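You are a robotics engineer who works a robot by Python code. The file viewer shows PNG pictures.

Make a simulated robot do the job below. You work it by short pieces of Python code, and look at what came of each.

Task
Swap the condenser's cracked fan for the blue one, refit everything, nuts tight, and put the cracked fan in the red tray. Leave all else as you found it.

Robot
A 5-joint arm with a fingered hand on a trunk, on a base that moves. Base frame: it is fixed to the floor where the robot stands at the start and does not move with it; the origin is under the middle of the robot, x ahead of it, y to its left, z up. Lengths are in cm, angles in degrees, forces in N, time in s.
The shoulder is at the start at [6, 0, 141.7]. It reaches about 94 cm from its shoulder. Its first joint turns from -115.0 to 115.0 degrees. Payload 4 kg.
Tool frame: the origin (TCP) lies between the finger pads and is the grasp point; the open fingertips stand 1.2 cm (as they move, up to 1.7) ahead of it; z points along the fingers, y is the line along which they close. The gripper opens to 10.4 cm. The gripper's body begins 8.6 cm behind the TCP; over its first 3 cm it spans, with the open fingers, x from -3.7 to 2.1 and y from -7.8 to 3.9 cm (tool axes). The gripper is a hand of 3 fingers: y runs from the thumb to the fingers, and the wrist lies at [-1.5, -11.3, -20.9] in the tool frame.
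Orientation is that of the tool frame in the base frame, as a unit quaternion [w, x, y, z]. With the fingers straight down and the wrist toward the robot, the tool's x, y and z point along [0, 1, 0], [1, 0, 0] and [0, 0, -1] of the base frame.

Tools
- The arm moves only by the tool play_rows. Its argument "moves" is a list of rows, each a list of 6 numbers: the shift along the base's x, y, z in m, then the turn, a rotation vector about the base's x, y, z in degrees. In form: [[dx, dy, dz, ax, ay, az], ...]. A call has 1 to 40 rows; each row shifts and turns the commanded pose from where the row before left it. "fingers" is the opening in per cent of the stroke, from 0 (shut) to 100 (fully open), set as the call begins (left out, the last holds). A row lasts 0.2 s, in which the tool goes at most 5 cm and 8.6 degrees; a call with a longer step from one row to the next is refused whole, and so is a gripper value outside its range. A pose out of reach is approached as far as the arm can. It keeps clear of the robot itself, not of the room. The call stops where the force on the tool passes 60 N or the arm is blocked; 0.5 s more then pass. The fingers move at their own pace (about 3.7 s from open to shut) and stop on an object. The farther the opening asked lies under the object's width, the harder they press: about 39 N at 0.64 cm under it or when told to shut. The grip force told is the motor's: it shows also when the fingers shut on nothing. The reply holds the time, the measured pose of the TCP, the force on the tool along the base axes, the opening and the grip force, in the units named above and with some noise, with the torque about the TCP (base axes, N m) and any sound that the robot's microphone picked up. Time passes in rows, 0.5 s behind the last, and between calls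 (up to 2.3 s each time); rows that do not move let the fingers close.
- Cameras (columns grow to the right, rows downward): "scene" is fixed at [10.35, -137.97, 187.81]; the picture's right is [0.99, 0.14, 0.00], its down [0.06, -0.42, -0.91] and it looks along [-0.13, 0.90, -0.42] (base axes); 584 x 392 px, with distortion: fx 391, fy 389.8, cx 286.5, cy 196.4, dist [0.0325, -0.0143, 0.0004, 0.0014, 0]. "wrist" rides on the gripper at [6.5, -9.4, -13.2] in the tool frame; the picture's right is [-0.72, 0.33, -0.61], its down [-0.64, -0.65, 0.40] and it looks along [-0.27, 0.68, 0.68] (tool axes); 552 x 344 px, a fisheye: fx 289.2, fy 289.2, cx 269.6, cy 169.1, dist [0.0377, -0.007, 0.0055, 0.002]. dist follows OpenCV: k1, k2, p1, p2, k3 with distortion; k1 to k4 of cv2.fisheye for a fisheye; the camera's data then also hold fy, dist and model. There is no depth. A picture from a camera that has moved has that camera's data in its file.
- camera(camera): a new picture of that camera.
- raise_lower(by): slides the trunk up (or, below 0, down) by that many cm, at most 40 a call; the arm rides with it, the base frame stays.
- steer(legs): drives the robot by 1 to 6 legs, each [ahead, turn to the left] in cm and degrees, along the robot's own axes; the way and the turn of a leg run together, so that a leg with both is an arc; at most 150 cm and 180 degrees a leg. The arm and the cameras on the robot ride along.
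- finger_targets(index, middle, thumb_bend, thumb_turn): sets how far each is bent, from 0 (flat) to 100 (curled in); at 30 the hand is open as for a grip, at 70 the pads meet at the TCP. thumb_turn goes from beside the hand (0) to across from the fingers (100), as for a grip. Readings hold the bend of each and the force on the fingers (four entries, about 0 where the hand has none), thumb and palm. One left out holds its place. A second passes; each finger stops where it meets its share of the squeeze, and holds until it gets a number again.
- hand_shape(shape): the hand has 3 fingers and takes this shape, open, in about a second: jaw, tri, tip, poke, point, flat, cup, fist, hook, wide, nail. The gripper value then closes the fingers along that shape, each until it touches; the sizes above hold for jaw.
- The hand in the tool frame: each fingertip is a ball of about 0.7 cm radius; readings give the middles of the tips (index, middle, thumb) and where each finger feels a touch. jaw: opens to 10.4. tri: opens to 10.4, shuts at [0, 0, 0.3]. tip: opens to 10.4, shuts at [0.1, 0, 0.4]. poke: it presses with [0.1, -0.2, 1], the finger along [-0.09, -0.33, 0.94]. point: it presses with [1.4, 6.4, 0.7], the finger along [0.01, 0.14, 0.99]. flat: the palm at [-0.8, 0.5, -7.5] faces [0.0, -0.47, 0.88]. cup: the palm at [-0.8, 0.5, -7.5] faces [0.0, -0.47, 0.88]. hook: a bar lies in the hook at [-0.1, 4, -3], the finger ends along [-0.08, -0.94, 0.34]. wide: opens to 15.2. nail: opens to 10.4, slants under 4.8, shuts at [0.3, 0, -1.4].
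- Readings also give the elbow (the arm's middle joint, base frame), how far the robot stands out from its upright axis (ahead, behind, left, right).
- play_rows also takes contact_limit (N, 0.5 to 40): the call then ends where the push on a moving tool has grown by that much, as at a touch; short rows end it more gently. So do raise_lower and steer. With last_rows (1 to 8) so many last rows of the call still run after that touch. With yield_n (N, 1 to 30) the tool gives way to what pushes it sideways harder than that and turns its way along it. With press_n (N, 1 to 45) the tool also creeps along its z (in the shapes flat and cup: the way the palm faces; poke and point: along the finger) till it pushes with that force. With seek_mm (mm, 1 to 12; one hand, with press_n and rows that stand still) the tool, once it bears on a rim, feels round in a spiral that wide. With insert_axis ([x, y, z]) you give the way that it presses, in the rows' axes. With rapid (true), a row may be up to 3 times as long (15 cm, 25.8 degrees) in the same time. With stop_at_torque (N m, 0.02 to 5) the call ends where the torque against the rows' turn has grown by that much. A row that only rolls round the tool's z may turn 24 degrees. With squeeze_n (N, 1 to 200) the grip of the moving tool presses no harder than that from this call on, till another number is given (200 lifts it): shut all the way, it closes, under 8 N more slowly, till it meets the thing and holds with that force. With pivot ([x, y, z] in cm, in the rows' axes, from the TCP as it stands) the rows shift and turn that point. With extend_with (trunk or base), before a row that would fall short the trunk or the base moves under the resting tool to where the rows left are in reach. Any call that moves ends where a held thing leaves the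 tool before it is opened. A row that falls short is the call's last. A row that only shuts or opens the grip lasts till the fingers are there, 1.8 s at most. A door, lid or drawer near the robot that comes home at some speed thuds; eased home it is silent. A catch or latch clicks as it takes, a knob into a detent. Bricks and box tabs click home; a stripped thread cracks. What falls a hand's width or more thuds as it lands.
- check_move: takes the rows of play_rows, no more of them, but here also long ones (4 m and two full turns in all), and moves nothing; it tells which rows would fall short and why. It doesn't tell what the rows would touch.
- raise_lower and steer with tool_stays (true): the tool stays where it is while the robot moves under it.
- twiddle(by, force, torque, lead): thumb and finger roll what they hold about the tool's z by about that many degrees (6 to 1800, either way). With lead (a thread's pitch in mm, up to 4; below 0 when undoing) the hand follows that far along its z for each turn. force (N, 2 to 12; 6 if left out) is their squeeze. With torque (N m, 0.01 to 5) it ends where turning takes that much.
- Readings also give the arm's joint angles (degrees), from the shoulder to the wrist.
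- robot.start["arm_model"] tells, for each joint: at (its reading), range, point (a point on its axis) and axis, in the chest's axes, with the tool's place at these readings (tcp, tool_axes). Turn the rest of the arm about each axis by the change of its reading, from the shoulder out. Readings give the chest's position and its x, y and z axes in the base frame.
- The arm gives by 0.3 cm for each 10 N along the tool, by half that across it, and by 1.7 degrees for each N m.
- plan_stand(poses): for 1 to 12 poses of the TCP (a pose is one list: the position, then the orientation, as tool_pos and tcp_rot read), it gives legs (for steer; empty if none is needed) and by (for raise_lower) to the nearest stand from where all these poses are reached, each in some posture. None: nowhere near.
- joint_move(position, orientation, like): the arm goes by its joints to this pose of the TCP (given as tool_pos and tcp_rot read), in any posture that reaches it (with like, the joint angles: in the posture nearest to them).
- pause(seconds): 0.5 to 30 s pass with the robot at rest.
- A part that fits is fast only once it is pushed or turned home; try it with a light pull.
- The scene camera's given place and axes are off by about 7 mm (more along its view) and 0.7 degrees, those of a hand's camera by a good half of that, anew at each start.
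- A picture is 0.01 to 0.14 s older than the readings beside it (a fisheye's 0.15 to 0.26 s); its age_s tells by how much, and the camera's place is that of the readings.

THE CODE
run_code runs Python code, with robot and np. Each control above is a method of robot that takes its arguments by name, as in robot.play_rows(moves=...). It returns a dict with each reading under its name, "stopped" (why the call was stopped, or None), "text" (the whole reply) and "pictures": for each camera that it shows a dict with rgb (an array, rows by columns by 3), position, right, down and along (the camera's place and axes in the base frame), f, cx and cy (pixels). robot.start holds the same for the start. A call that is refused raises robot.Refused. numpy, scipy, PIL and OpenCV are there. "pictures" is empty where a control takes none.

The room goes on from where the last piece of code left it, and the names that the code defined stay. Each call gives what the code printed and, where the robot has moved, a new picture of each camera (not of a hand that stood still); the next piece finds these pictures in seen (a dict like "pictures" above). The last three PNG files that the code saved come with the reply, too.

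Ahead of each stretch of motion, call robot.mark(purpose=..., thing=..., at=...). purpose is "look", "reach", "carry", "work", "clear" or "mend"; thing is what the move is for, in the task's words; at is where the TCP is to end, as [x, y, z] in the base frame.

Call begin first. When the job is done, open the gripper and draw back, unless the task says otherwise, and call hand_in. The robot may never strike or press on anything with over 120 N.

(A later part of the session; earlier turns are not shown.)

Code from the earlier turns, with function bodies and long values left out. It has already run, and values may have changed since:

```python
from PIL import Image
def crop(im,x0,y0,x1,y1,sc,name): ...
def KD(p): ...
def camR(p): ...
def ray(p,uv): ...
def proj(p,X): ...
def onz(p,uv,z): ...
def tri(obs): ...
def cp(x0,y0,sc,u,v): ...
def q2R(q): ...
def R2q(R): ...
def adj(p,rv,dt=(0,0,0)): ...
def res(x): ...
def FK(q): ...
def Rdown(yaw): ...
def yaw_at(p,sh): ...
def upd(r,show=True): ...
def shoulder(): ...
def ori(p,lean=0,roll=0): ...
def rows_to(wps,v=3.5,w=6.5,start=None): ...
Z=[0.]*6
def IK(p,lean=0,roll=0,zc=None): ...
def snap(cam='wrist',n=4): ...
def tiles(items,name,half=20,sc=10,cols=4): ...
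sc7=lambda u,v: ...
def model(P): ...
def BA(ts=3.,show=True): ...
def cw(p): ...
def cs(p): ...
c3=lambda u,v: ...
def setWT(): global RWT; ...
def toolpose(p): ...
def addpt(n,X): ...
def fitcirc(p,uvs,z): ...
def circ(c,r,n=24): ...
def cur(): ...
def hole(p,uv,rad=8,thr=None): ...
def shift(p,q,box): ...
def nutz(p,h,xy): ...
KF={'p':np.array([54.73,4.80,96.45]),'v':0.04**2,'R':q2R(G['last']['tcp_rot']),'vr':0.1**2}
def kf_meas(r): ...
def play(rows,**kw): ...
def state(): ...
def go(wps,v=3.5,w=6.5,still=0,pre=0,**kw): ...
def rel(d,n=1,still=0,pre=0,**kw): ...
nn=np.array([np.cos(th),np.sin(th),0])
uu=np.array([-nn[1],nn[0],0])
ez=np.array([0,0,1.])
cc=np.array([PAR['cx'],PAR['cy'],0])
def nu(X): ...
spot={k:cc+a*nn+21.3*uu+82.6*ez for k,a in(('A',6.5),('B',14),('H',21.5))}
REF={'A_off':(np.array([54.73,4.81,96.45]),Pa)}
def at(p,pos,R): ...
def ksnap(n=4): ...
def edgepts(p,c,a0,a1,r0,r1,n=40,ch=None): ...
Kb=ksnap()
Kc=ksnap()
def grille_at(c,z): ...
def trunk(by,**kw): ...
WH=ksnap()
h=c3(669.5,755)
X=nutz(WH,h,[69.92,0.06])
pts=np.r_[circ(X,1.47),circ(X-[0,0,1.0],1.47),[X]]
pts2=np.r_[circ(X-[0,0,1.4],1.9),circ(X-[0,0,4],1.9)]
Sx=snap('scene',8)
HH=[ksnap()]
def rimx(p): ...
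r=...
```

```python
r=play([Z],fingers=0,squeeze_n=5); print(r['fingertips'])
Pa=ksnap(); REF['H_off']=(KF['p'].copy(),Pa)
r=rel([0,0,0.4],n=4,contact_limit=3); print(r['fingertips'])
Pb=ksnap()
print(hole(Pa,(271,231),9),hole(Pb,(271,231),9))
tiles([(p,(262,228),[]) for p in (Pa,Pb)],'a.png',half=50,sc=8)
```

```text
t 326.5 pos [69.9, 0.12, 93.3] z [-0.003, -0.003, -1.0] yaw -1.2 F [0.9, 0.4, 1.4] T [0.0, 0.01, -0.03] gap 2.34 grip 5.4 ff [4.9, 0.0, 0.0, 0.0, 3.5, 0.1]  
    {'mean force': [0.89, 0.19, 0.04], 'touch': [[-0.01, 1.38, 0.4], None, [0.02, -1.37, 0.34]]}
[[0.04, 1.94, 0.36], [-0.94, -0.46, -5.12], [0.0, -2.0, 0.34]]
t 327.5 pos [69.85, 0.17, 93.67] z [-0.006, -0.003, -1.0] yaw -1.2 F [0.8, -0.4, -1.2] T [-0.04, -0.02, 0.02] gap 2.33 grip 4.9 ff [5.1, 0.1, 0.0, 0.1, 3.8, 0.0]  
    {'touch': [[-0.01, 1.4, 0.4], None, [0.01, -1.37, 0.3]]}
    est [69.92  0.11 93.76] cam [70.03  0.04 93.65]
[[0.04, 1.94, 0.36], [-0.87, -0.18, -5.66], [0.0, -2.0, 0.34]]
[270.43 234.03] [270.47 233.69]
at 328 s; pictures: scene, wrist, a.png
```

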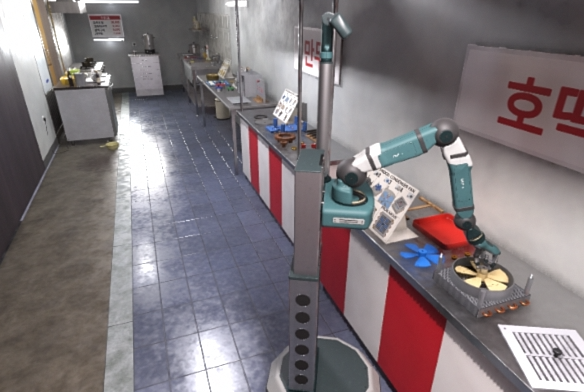

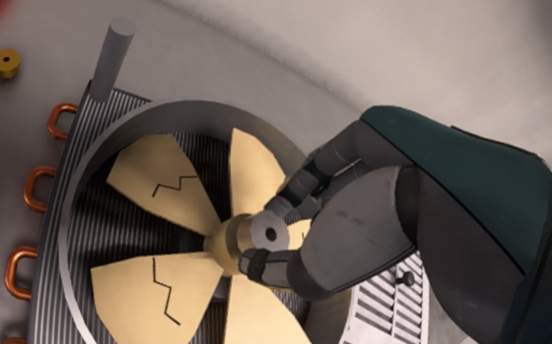

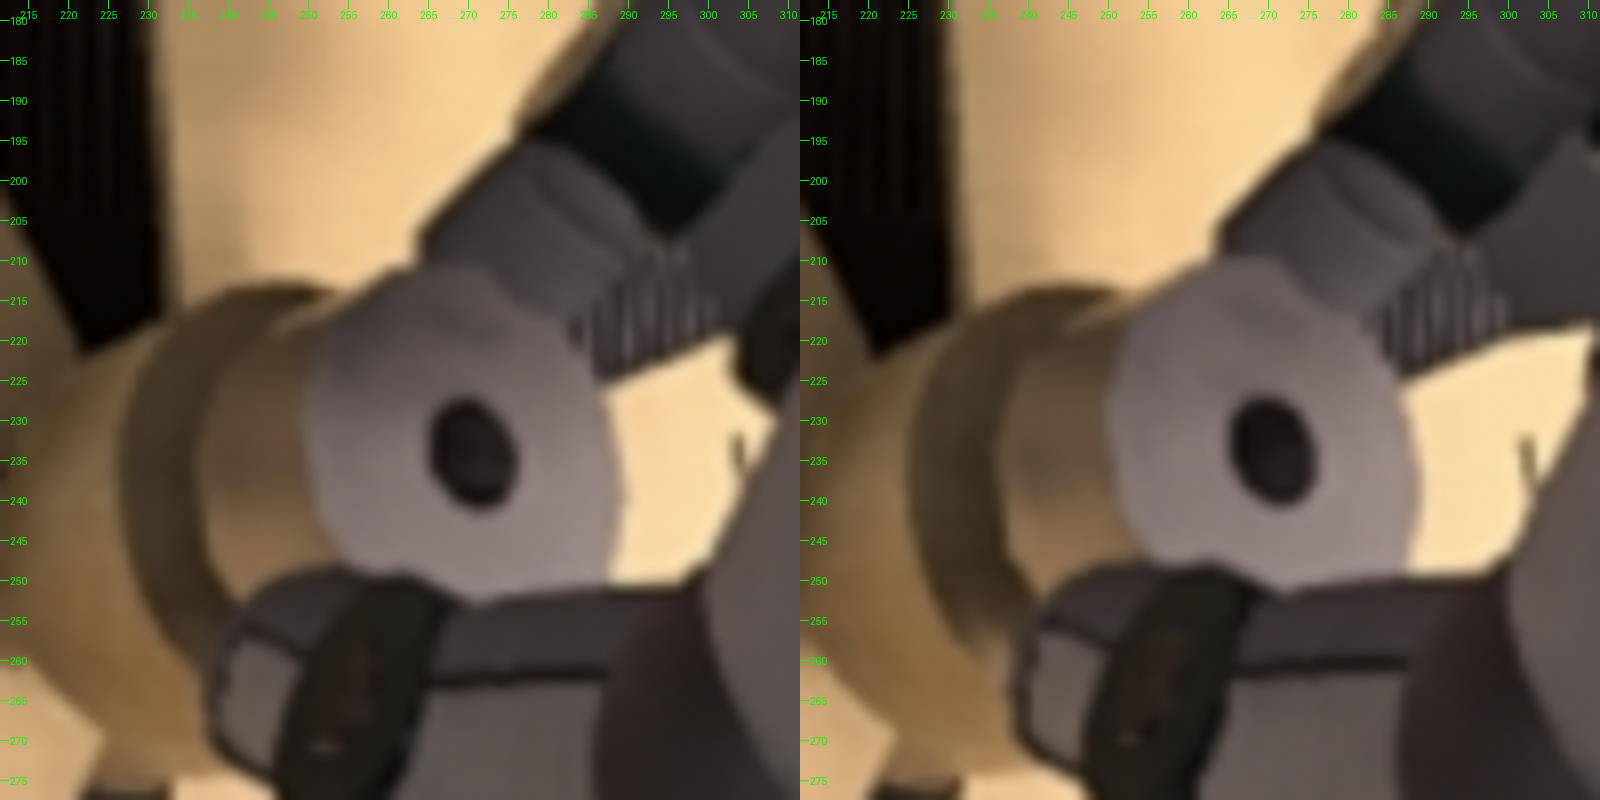

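```python
REF['H_off']=(np.array([69.93,0.11,93.36]),Pa)
a=spot['H']
robot.mark(purpose='carry',thing='hub nut',at=[a[0],a[1],83.5])
p=KF['p']
r=go([[p[0],p[1],95.8],[71.2,5,98.8],[77.6,25.5,97],[a[0],a[1],91],[a[0],a[1],84.2]],v=3.5)
r=rel([0,0,-0.75],n=5,contact_limit=2.0)
P3=snap(); print(hole(P3,(271,231),9))
```

```text
t 331.4 pos [79.16, 28.98, 84.26] z [-0.003, -0.001, -1.0] yaw 23.3 F [0.4, -1.2, -1.4] T [0.0, -0.02, 0.03] gap 2.39 grip 5.2 ff [4.1, 0.0, 0.0, 0.0, 4.1, 0.0]  
    {'touch': [[-0.02, 1.3, 0.39], None, [0.11, -1.46, 0.27]]}
    est [79.2  28.91 84.22] cam [79.23 28.94 84.2 ]
t 332.7 pos [79.29, 28.98, 83.44] z [-0.002, 0.001, -1.0] yaw 23.3 F [0.4, 1.0, -0.4] T [0.01, -0.03, 0.0] gap 2.39 grip 4.9 ff [4.1, 0.0, 0.0, 0.1, 4.2, 0.0]  
    {'touch': [[-0.01, 1.31, 0.41], None, [0.11, -1.4, 0.31]]}
    est [79.23 28.94 83.45] cam [79.27 29.   83.36]
[269.8  234.65]
at 333 s; pictures: scene, wrist
```

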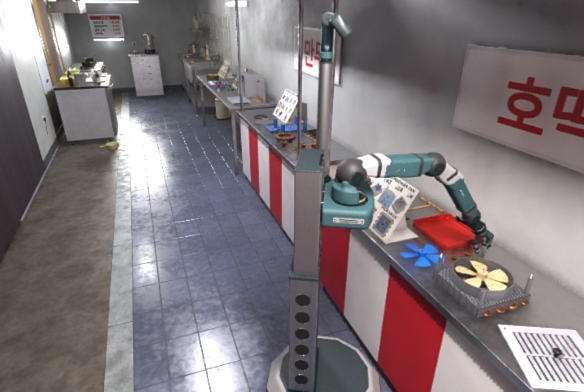

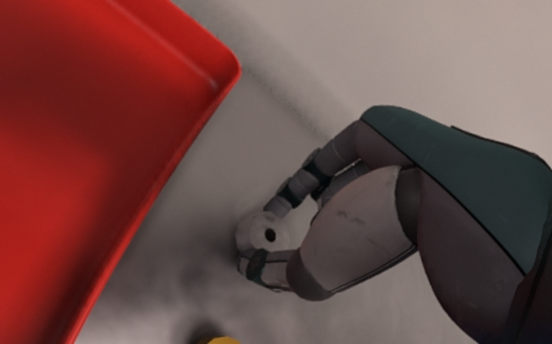

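```python
r=rel([0,0,-0.08],n=1,still=2,contact_limit=2.0); print(hole(ksnap(),(271,231),9))
robot.mark(purpose='clear',thing='hub nut',at=[79.2,28.9,90])
r=play([Z],fingers=42); REF['H_down']=(KF['p'].copy(),ksnap()); print(hole(REF['H_down'][1],(271,231),9))
p=KF['p']
robot.mark(purpose='reach',thing='cracked fan',at=[69.9,0.05,91.5])
r=go([[p[0],p[1],90],[77.5,24,98],[71.5,6,99.5],[69.92,0.05,96]],v=4.5)
r=upd(robot.hand_shape(shape='tri')); kf_meas(r)
WF=ksnap(); crop(WF['rgb'],0,0,552,344,3,'a.png')
```

```text
t 333.4 pos [79.3, 29.0, 83.41] z [-0.002, 0.001, -1.0] yaw 23.3 F [0.7, 0.6, 0.1] T [0.03, 0.02, -0.02] gap 2.39 grip 5.0 ff [4.1, 0.0, 0.0, 0.0, 4.2, 0.1]  
    {'mean force': [-0.17, -0.13, -0.66], 'touch': [[-0.04, 1.32, 0.37], None, [0.07, -1.4, 0.32]]}
    est [79.24 28.96 83.37] cam [79.27 29.01 83.33]
[269.77 234.66]
t 334.6 pos [79.31, 29.01, 83.39] z [-0.002, 0.001, -1.0] yaw 23.3 F [-0.8, 0.1, -0.5] T [-0.01, 0.01, 0.0] gap 4.35 grip 0.1 ff [0.1, 0.0, 0.0, 0.1, 0.1, 0.0]  
    {'mean force': [-0.02, 0.19, -0.25]}
[269.7  234.86]
t 337.8 pos [69.81, 0.09, 96.08] z [0.001, -0.001, -1.0] yaw -1.5 F [0.2, 0.3, -0.5] T [0.03, 0.0, 0.0] gap 4.36 grip 0.0 ff [0.0, 0.0, 0.0, 0.0, 0.1, 0.1]  
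    est [69.88  0.09 96.03] cam [69.91  0.19 96.01]
t 338.7 pos [69.82, 0.06, 96.07] z [0.001, -0.001, -1.0] yaw -1.5 F [0.3, -0.9, -0.3] T [0.0, 0.05, 0.03] gap 9.64 grip 0.1 ff [0.0, 0.1, 0.0, 0.1, 0.0, 0.1]  
    est [69.87  0.09 96.04] cam [69.93  0.17 96.  ]
at 339 s; pictures: scene, wrist, a.png
```

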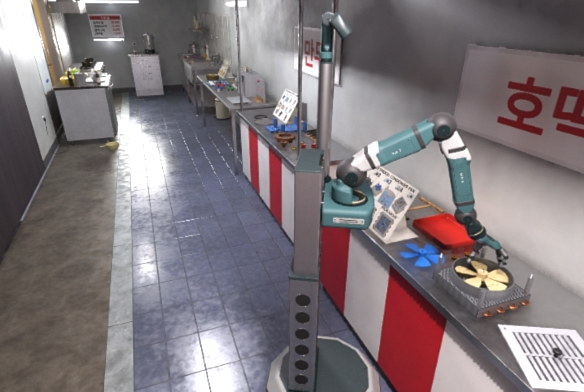

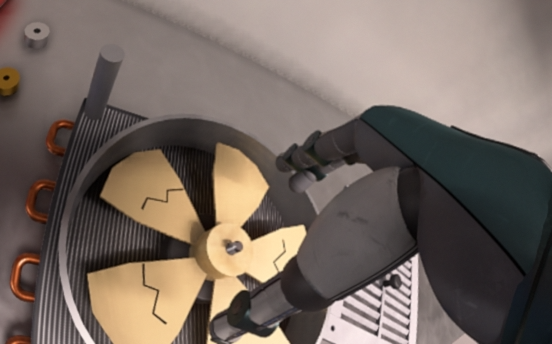

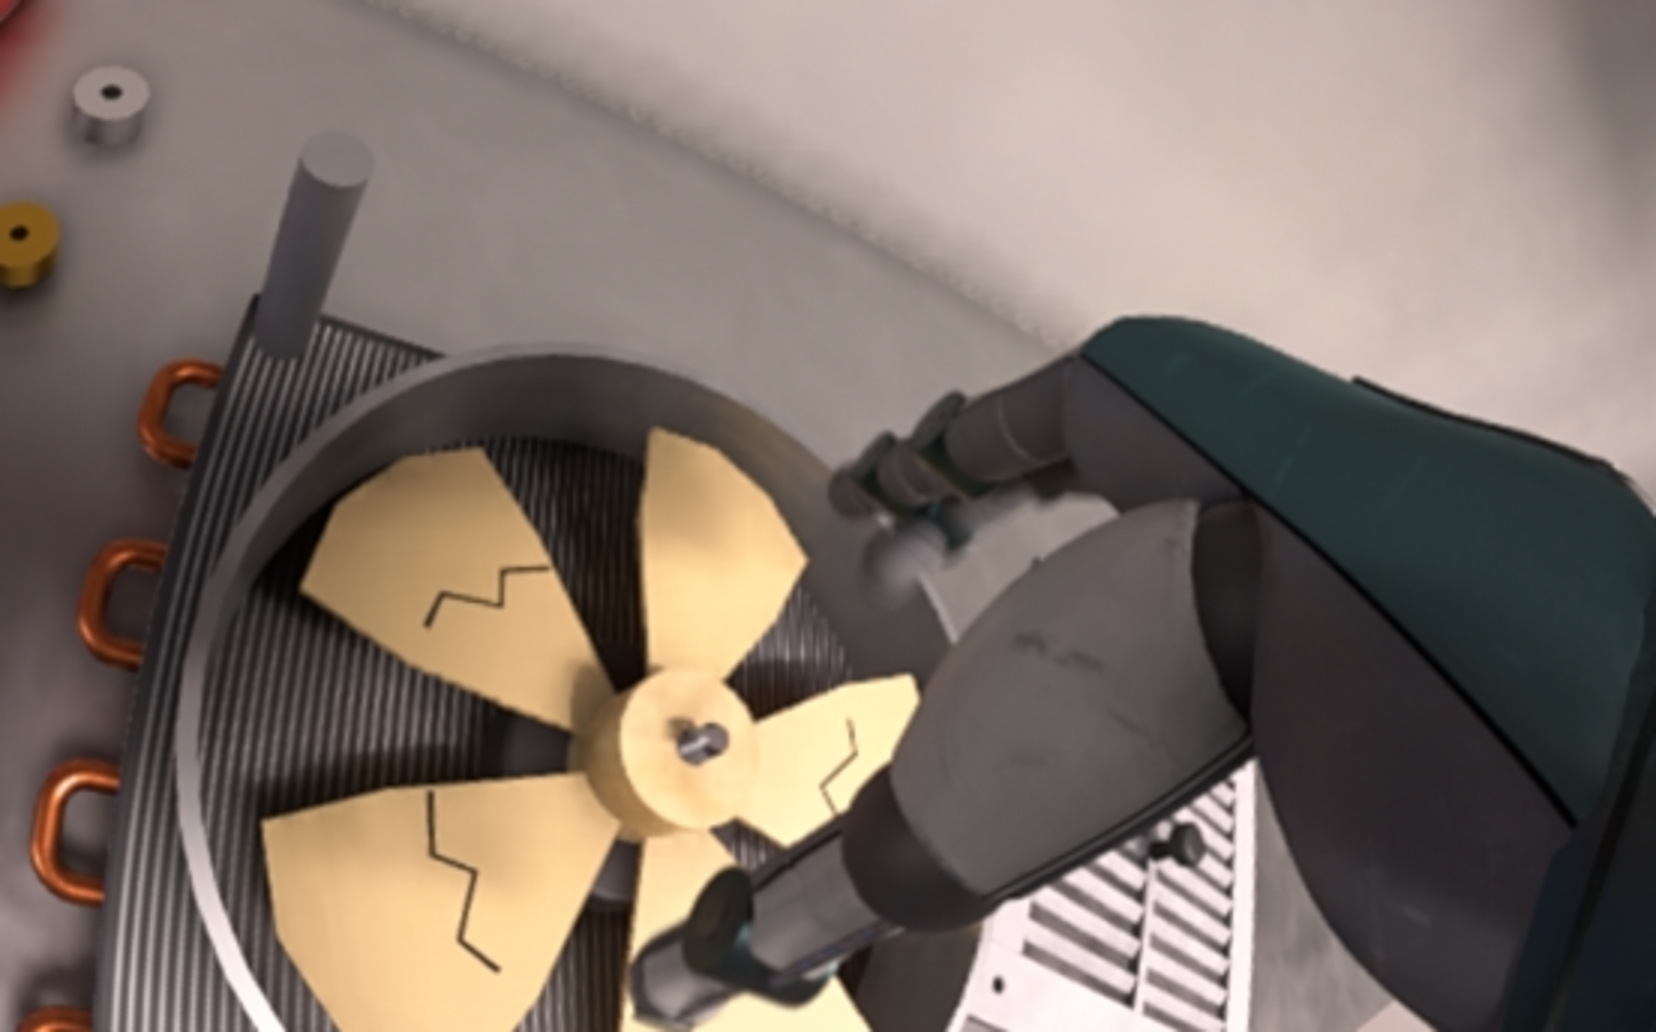

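```python
WF=ksnap(); print('hub top',nutz(WF,c3(690,748),[69.9,0.03]),'shaft top',nutz(WF,c3(714,739),[69.9,0.03]))
def oncyl(p,uv,c,rad):
    o,d=ray(p,uv); e=o[:2]-c; a=d[:2]@d[:2]; b=e@d[:2]; D=b*b-a*(e@e-rad**2); return o+d*(-b-np.sqrt(max(D,0)))/a
for uv in [(616,692),(572,735),(574,771),(620,822),(640,839)]: print(oncyl(cw(WF),c3(*uv),np.array([69.88,0.01]),1.9))
r=go([[69.91,0.07,91.45]],v=1.0,fingers=47,still=2,contact_limit=4); print(r['fingertips'])
Fa=ksnap()
if not r['stopped']:
    r=play([Z,Z],fingers=0,squeeze_n=12); print(r['fingertips'])
Fb=ksnap(); REF['F_on']=(KF['p'].copy(),Fb)
tiles([(p,(262,228),[]) for p in (Fa,Fb)],'a.png',half=50,sc=8)
```

```text
hub top [69.86 -0.02 91.6 ] shaft top [69.86 -0.03 92.65]
[70.81  1.72 89.87]
[69.62  1.89 88.81]
[68.7   1.5  89.16]
[67.98  0.1  89.88]
[68.22 -0.92 88.98]
t 341.4 pos [70.0, 0.11, 91.47] z [0.0, 0.0, -1.0] yaw -1.5 F [0.1, 0.7, 0.8] T [-0.04, -0.01, -0.03] gap 4.89 grip 0.0 ff [0.1, 0.1, 0.0, 0.0, 0.1, 0.0]  
    {'mean force': [0.07, -0.17, -0.3]}
    est [69.93  0.07 91.45] cam [69.96 -0.01 91.46]
[[0.94, 3.19, 0.43], [-0.89, 3.19, 0.43], [-0.01, -3.15, 0.35]]
t 343.0 pos [70.04, 0.09, 91.48] z [0.001, -0.001, -1.0] yaw -1.5 F [1.5, -1.0, 0.2] T [0.03, -0.01, -0.04] gap 2.9 grip 8.4 ff [4.4, 4.6, 0.0, 0.0, 7.3, 0.1]  
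    {'mean force': [0.34, -0.07, 0.16], 'touch': [[0.78, 1.75, 0.44], [-0.63, 1.84, 0.46], [0.05, -1.77, 0.25]]}
[[0.78, 2.08, 0.39], [-0.91, 2.12, 0.47], [0.11, -2.31, 0.36]]
at 343 s; pictures: scene, wrist, a.png
```

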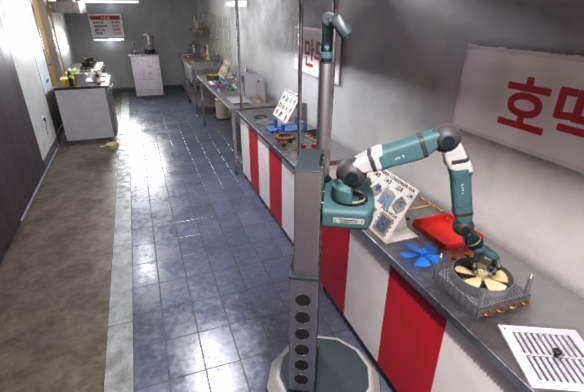

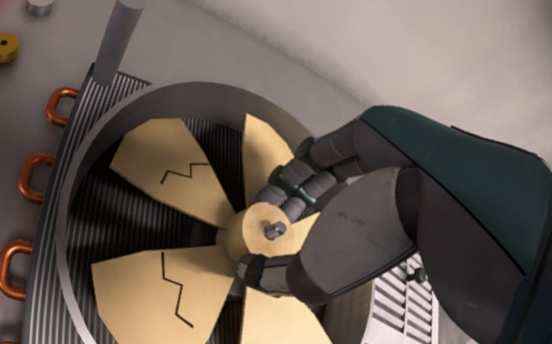

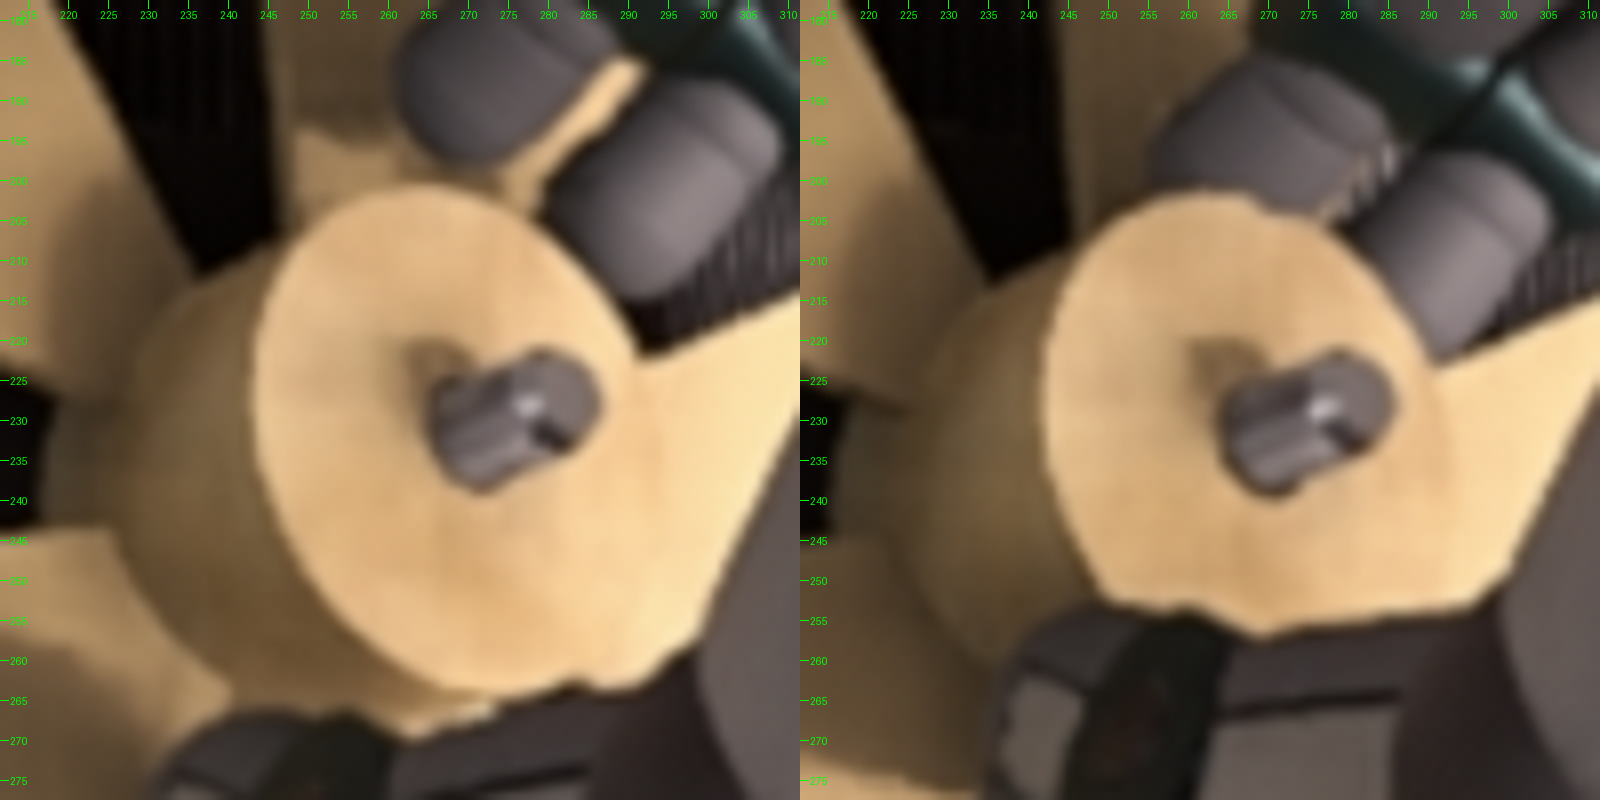

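```python
robot.mark(purpose='carry',thing='cracked fan',at=[67.8,45.5,85.5])
r=rel([0,0,5],n=10,pre=1,still=2,contact_limit=9)
Fc=ksnap(); REF['F_up']=(KF['p'].copy(),Fc); print(hole(Fc,(270,232),9))
tiles([(p,(255,235),[]) for p in (Fb,Fc)],'a.png',half=60,sc=7)
if not r['stopped']:
    p=KF['p']
    r=go([[p[0],p[1],99.5],[69.8,10,101],[68.3,38,98],[67.8,45.5,91]],v=4.5)
```

```text
t 345.7 pos [69.92, 0.02, 96.45] z [0.0, 0.0, -1.0] yaw -1.5 F [-0.8, -0.5, -0.2] T [0.0, 0.0, -0.02] gap 2.85 grip 12.0 ff [5.7, 5.0, 0.0, 0.1, 11.2, 0.1]  
    {'mean force': [-0.02, 0.04, -0.45], 'touch': [[0.74, 1.73, 0.44], [-0.7, 1.66, 0.4], [0.13, -1.8, 0.32]]}
    est [69.94  0.06 96.43] cam [70.1   0.02 96.22]
[268.98 232.88]
t 349.4 pos [67.78, 45.47, 90.9] z [-0.001, 0.003, -1.0] yaw 40.1 F [0.2, -0.4, -1.3] T [-0.01, -0.03, -0.02] gap 2.87 grip 12.0 ff [5.9, 5.7, 0.0, 0.0, 11.0, 0.0]  
    {'touch': [[0.79, 1.68, 0.49], [-0.55, 1.85, 0.43], [0.1, -1.78, 0.31]]}
    est [67.8  45.46 90.91] cam [67.84 45.41 90.79]
at 349 s; pictures: scene, wrist, a.png
```

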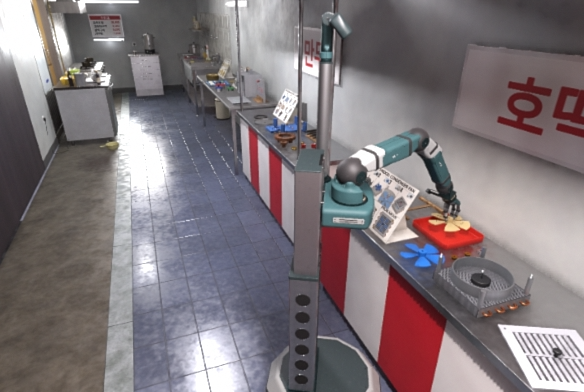

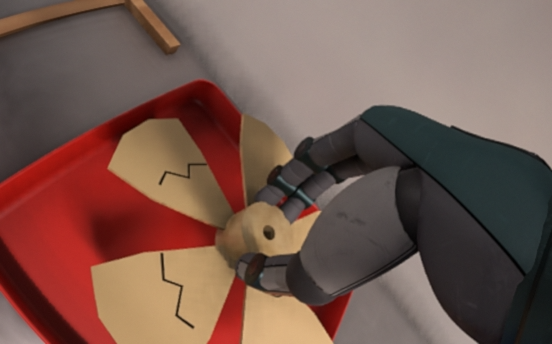

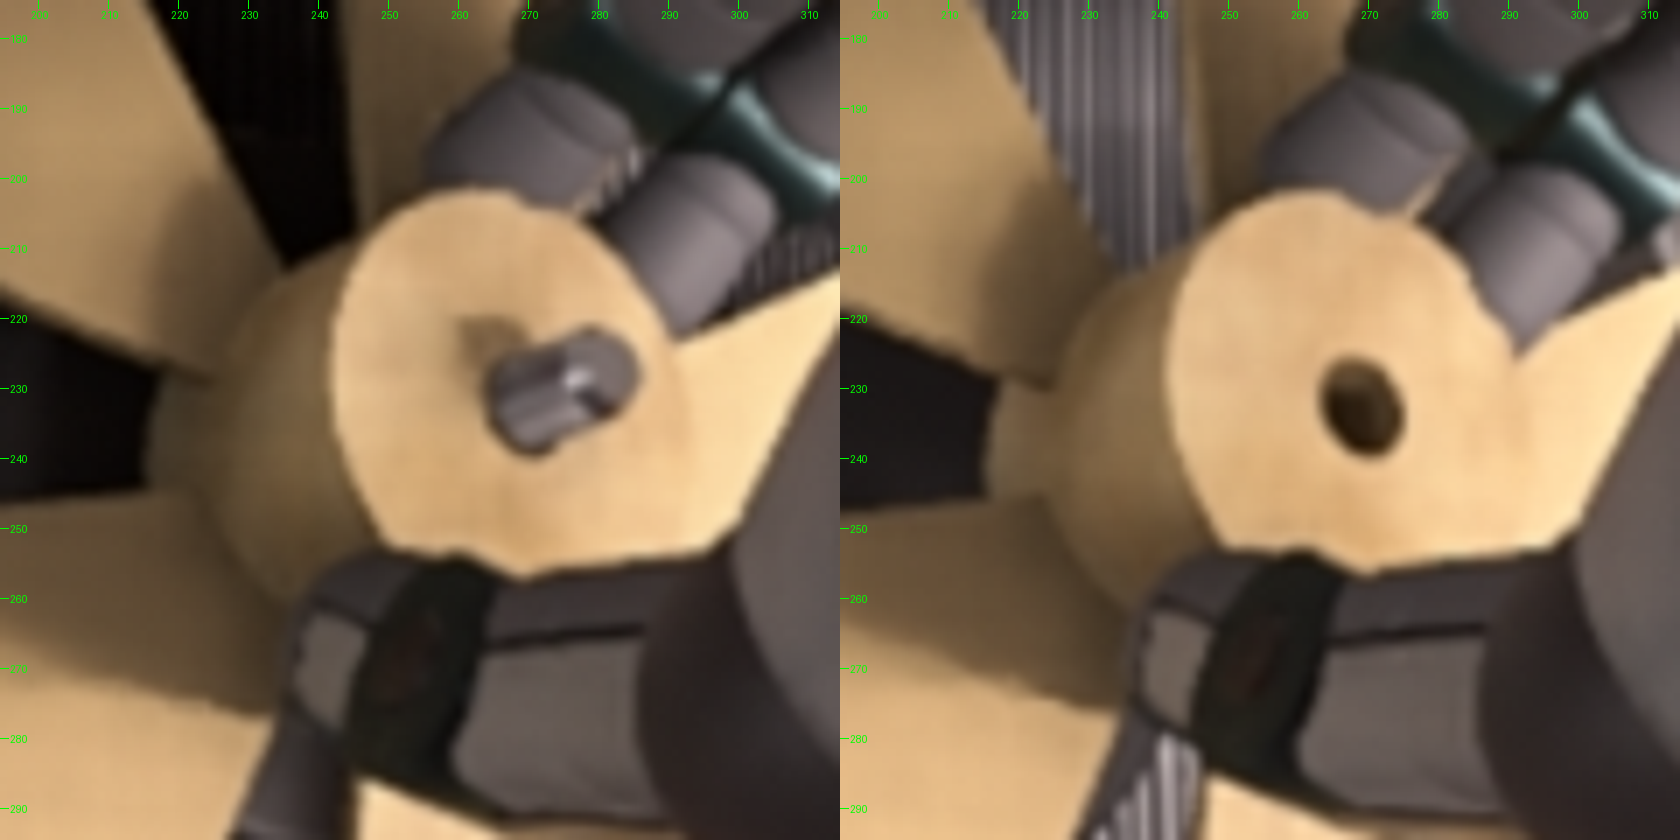

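```python
WTr=ksnap(); print(nu(KF['p']))
for uv in [(202,79),(100,122),(0,184),(3,290),(45,340),(350,300),(335,340),(230,102)]: print(uv,nu(onz(cw(WTr),uv,85.0)))
for uv in [(108,166),(91,267),(243,114),(180,119)]:
    for z in (88,89.8): print(np.linalg.norm((onz(cw(WTr),uv,z)-KF['p'])[:2]).round(1),end=' ')
Sx=snap('scene',8); crop(Sx['rgb'],404,200,544,330,8,'a.png')
```

```text
[19.02 41.3  90.91]
(202, 79) [29.75 53.94 85.  ]
(100, 122) [18.18 54.27 85.  ]
(0, 184) [ 9.85 53.98 85.  ]
(3, 290) [ 6.45 48.79 85.  ]
(45, 340) [ 6.45 45.23 85.  ]
(350, 300) [25.92 27.32 85.  ]
(335, 340) [21.11 27.14 85.  ]
(230, 102) [30.81 50.47 85.  ]
9.7 9.5 9.5 9.7 11.1 9.3 9.6 8.8
at 349 s; pictures: a.png
```

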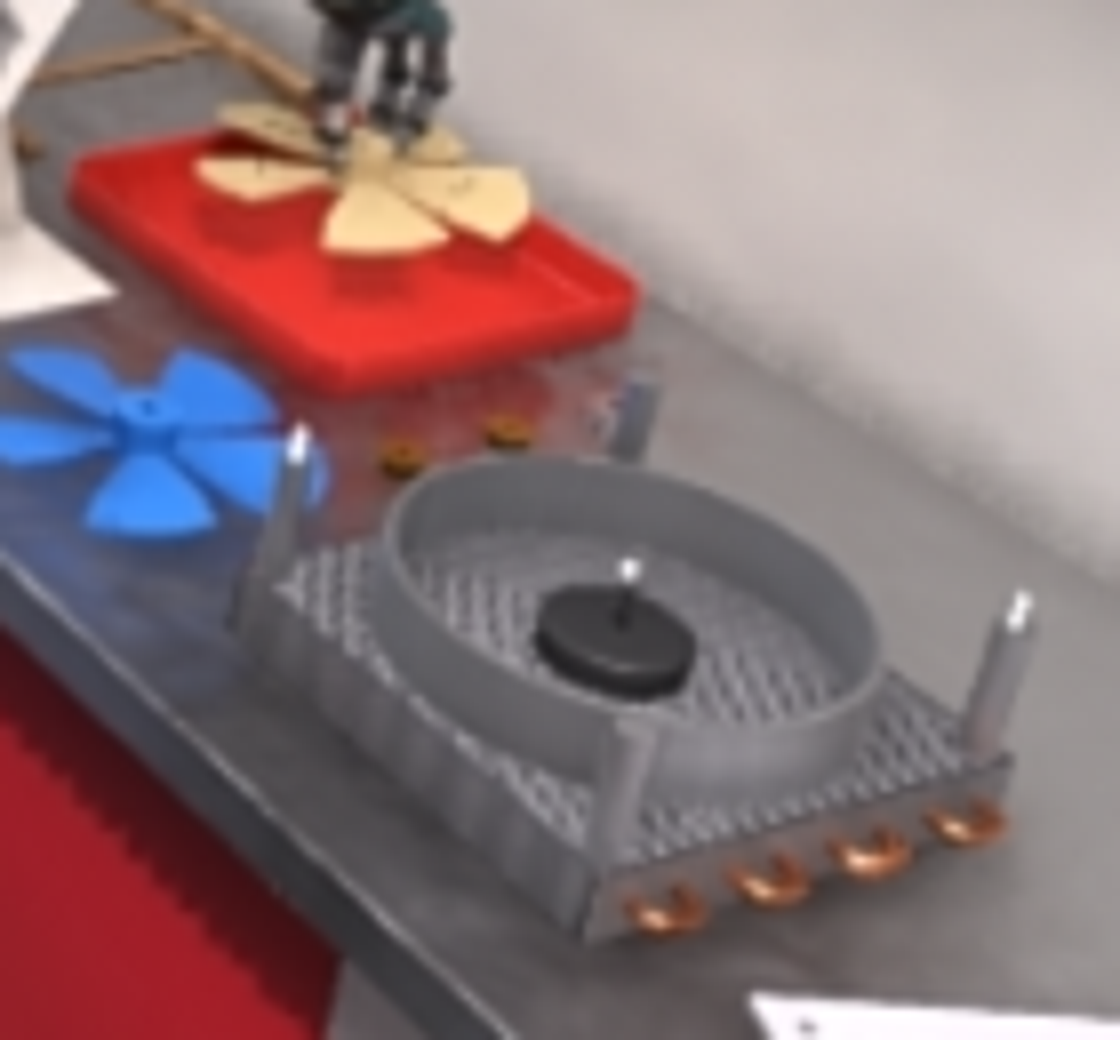

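```python
T=cc+18.6*nn+40.8*uu
r=go([[T[0],T[1],86.7]],v=2)
r=rel([0,0,-1.6],n=8,contact_limit=2.5)
```

```text
t 350.5 pos [67.65, 44.91, 86.62] z [0.002, -0.001, -1.0] yaw 39.8 F [1.1, -1.0, -0.7] T [-0.04, 0.03, -0.01] gap 2.87 grip 11.7 ff [5.6, 5.7, 0.0, 0.0, 11.0, 0.0]  
    {'touch': [[0.79, 1.79, 0.38], [-0.61, 1.86, 0.39], [0.15, -1.83, 0.24]]}
    est [67.66 44.84 86.68] cam [67.65 44.77 86.74]
t 352.9 pos [67.58, 44.97, 85.3] z [0.003, 0.001, -1.0] yaw 39.8 F [-0.5, -0.5, 1.3] T [0.0, 0.01, 0.01] gap 2.9 grip 12.0 ff [5.8, 5.7, 0.1, 0.0, 11.1, 0.0] STOP stopped in row 8: the force on the tool changed by as much as was asked; the commanded pose now lies on the row's line, as far along as the tool got
    {'touch': [[0.75, 1.74, 0.37], [-0.48, 1.81, 0.39], [0.12, -1.81, 0.33]], 'stopped in row 8': "the force on the tool changed by as much as was asked; the commanded pose now lies on the row's line, as far along as the tool got"}
    est [67.61 44.92 85.31] cam [67.66 44.83 85.33]
at 353 s; pictures: scene, wrist
```

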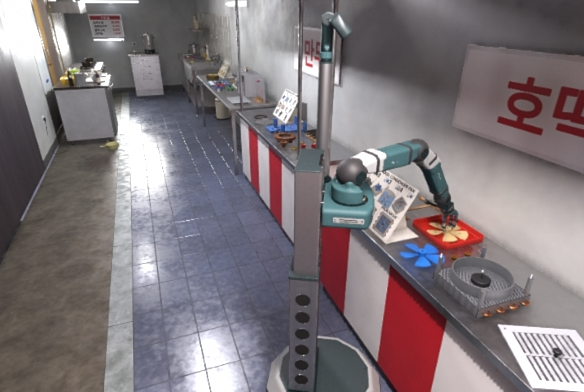

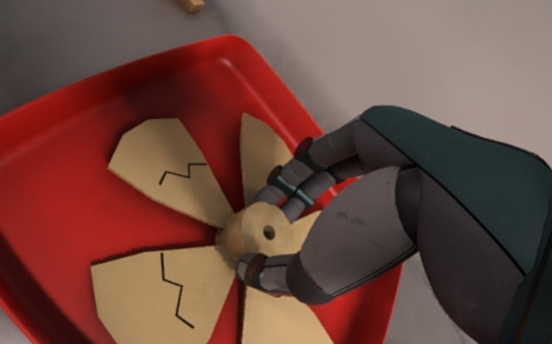

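```python
robot.mark(purpose='clear',thing='cracked fan',at=[67.6,44.9,90])
r=play([Z,Z],fingers=50)
def XY(n,u,z): return cc+n*nn+u*uu+z*ez
p=KF['p']
robot.mark(purpose='reach',thing='blue fan',at=[51.66,22.37,85])
r=go([[p[0],p[1],89.5],XY(13,31.5,92),XY(0,28.4,91.5),[51.66,22.37,88]],v=4.5,still=3)
WB=ksnap(); h=hole(WB,proj(cw(WB),[51.66,22.37,85.15])[0],9); print(h,[onz(cw(WB),h,z) for z in (85,85.2)])
tiles([(WB,h)],'a.png',half=50,sc=8)
```

```text
t 354.3 pos [67.58, 44.97, 85.27] z [0.003, 0.001, -1.0] yaw 39.9 F [0.7, -0.2, 1.0] T [0.02, -0.01, 0.02] gap 5.1 grip 0.1 ff [0.1, 0.1, 0.1, 0.0, 0.0, 0.0]  
    {'mean force': [0.28, 0.09, 0.55]}
t 357.4 pos [51.59, 22.44, 88.06] z [0.002, -0.001, -1.0] yaw 30.2 F [0.3, 0.6, 0.1] T [0.0, -0.01, -0.02] gap 5.1 grip 0.1 ff [0.0, 0.0, 0.1, 0.0, 0.0, 0.2]  
    {'mean force': [-0.04, -0.11, 0.2]}
    est [51.65 22.38 87.99] cam [51.72 22.28 87.86]
[242.55 245.39] [array([51.79, 22.17, 85.  ]), array([51.65, 22.19, 85.2 ])]
at 357 s; pictures: scene, wrist, a.png
```

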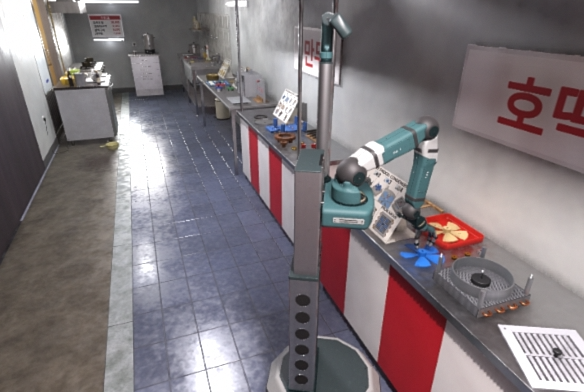

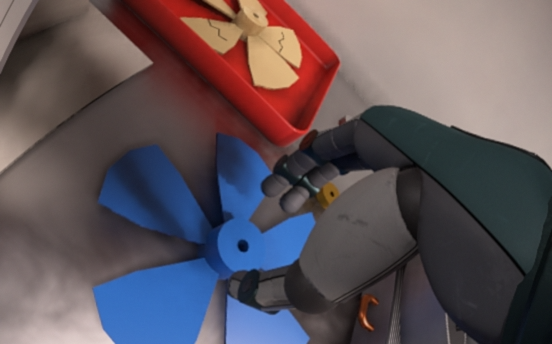

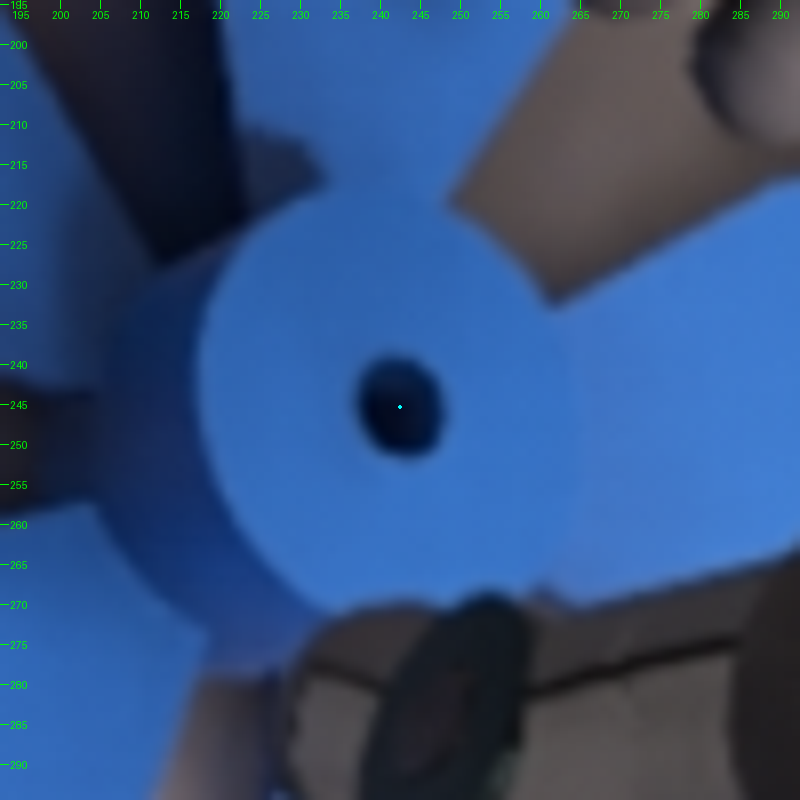

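```python
r=go([[51.68,22.26,85.0]],v=1.0,fingers=47,still=3)
Ba=ksnap(); h=hole(Ba,(269,233),9); print(h)
if np.linalg.norm(h-[269,232.9])<2.5:
    r=play([Z,Z,Z],fingers=0,squeeze_n=12); print(r['fingertips'])
Bb=ksnap(); print(hole(Bb,(269,233),9))
tiles([(p,(255,235),[]) for p in (Fc,Bb)],'a.png',half=60,sc=7)
```

```text
t 359.5 pos [51.64, 22.26, 85.03] z [0.002, -0.004, -1.0] yaw 30.0 F [0.7, 0.2, 0.6] T [-0.01, 0.03, -0.01] gap 4.84 grip 0.1 ff [0.1, 0.1, 0.0, 0.0, 0.0, 0.0]  
    {'mean force': [-0.2, 0.2, 0.17]}
    est [51.67 22.23 85.01] cam [51.69 22.08 84.99]
[269.28 233.3 ]
t 361.1 pos [51.65, 22.26, 85.01] z [0.002, -0.004, -1.0] yaw 30.0 F [0.3, 0.0, -0.1] T [0.02, 0.0, 0.0] gap 2.76 grip 12.1 ff [5.8, 5.9, 0.1, 0.1, 12.0, 0.0]  
    {'mean force': [0.07, -0.08, 0.1], 'touch': [[0.7, 1.46, 0.36], [-0.72, 1.49, 0.38], [-0.04, -1.97, 0.33]]}
[[0.91, 1.89, 0.41], [-0.86, 2.04, 0.4], [0.03, -2.55, 0.3]]
[268.56 233.63]
at 361 s; pictures: scene, wrist, a.png
```

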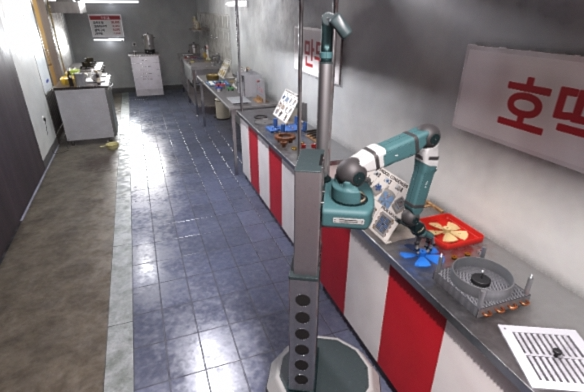

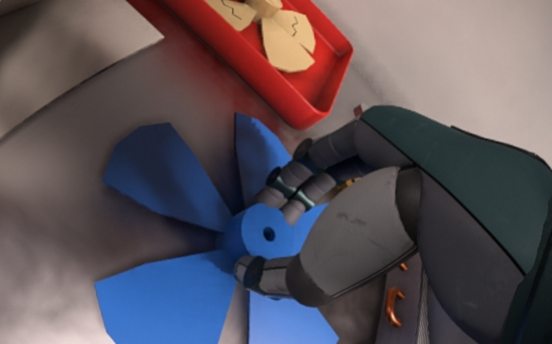

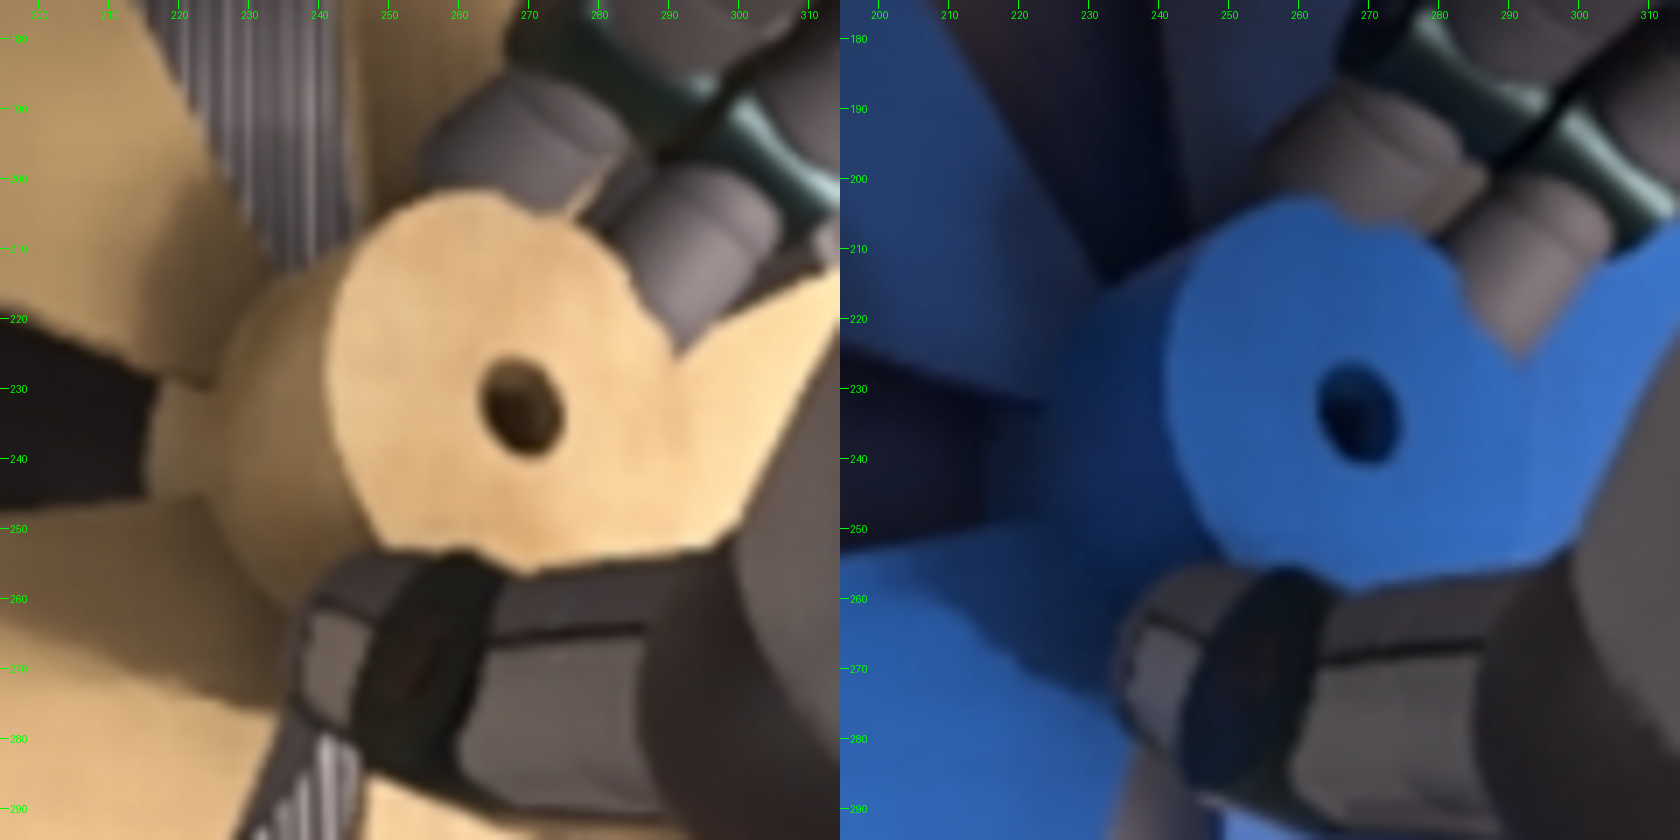

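```python
robot.mark(purpose='carry',thing='blue fan',at=[70.1,0,91.3])
p=KF['p']
r=go([[p[0],p[1],91],[54,20.5,99.5],[66,4.5,101],[70.12,-0.03,99],[70.12,-0.03,96.2]],v=4,still=3); print(r['fingertips'])
Bc=ksnap(); print(hole(Bc,(269,233),9))
im=np.vstack([Fc['rgb'],Bc['rgb']]); Image.fromarray(im).resize((1104,1376),Image.BICUBIC).save('a.png')
```

```text
t 365.0 pos [70.18, -0.14, 96.28] z [-0.004, 0.001, -1.0] yaw -1.6 F [0.3, 0.0, -1.1] T [-0.02, 0.02, 0.0] gap 2.85 grip 12.2 ff [6.8, 6.1, 0.0, 0.0, 12.4, 0.1]  
    {'mean force': [-0.09, 0.22, -0.71], 'touch': [[0.67, 1.5, 0.41], [-0.74, 1.48, 0.39], [-0.1, -1.95, 0.37]]}
    est [70.17 -0.11 96.23] cam [70.27 -0.22 96.22]
[[0.91, 1.89, 0.41], [-0.8, 2.02, 0.32], [0.03, -2.55, 0.3]]
[268.46 234.17]
at 365 s; pictures: scene, wrist, a.png
```

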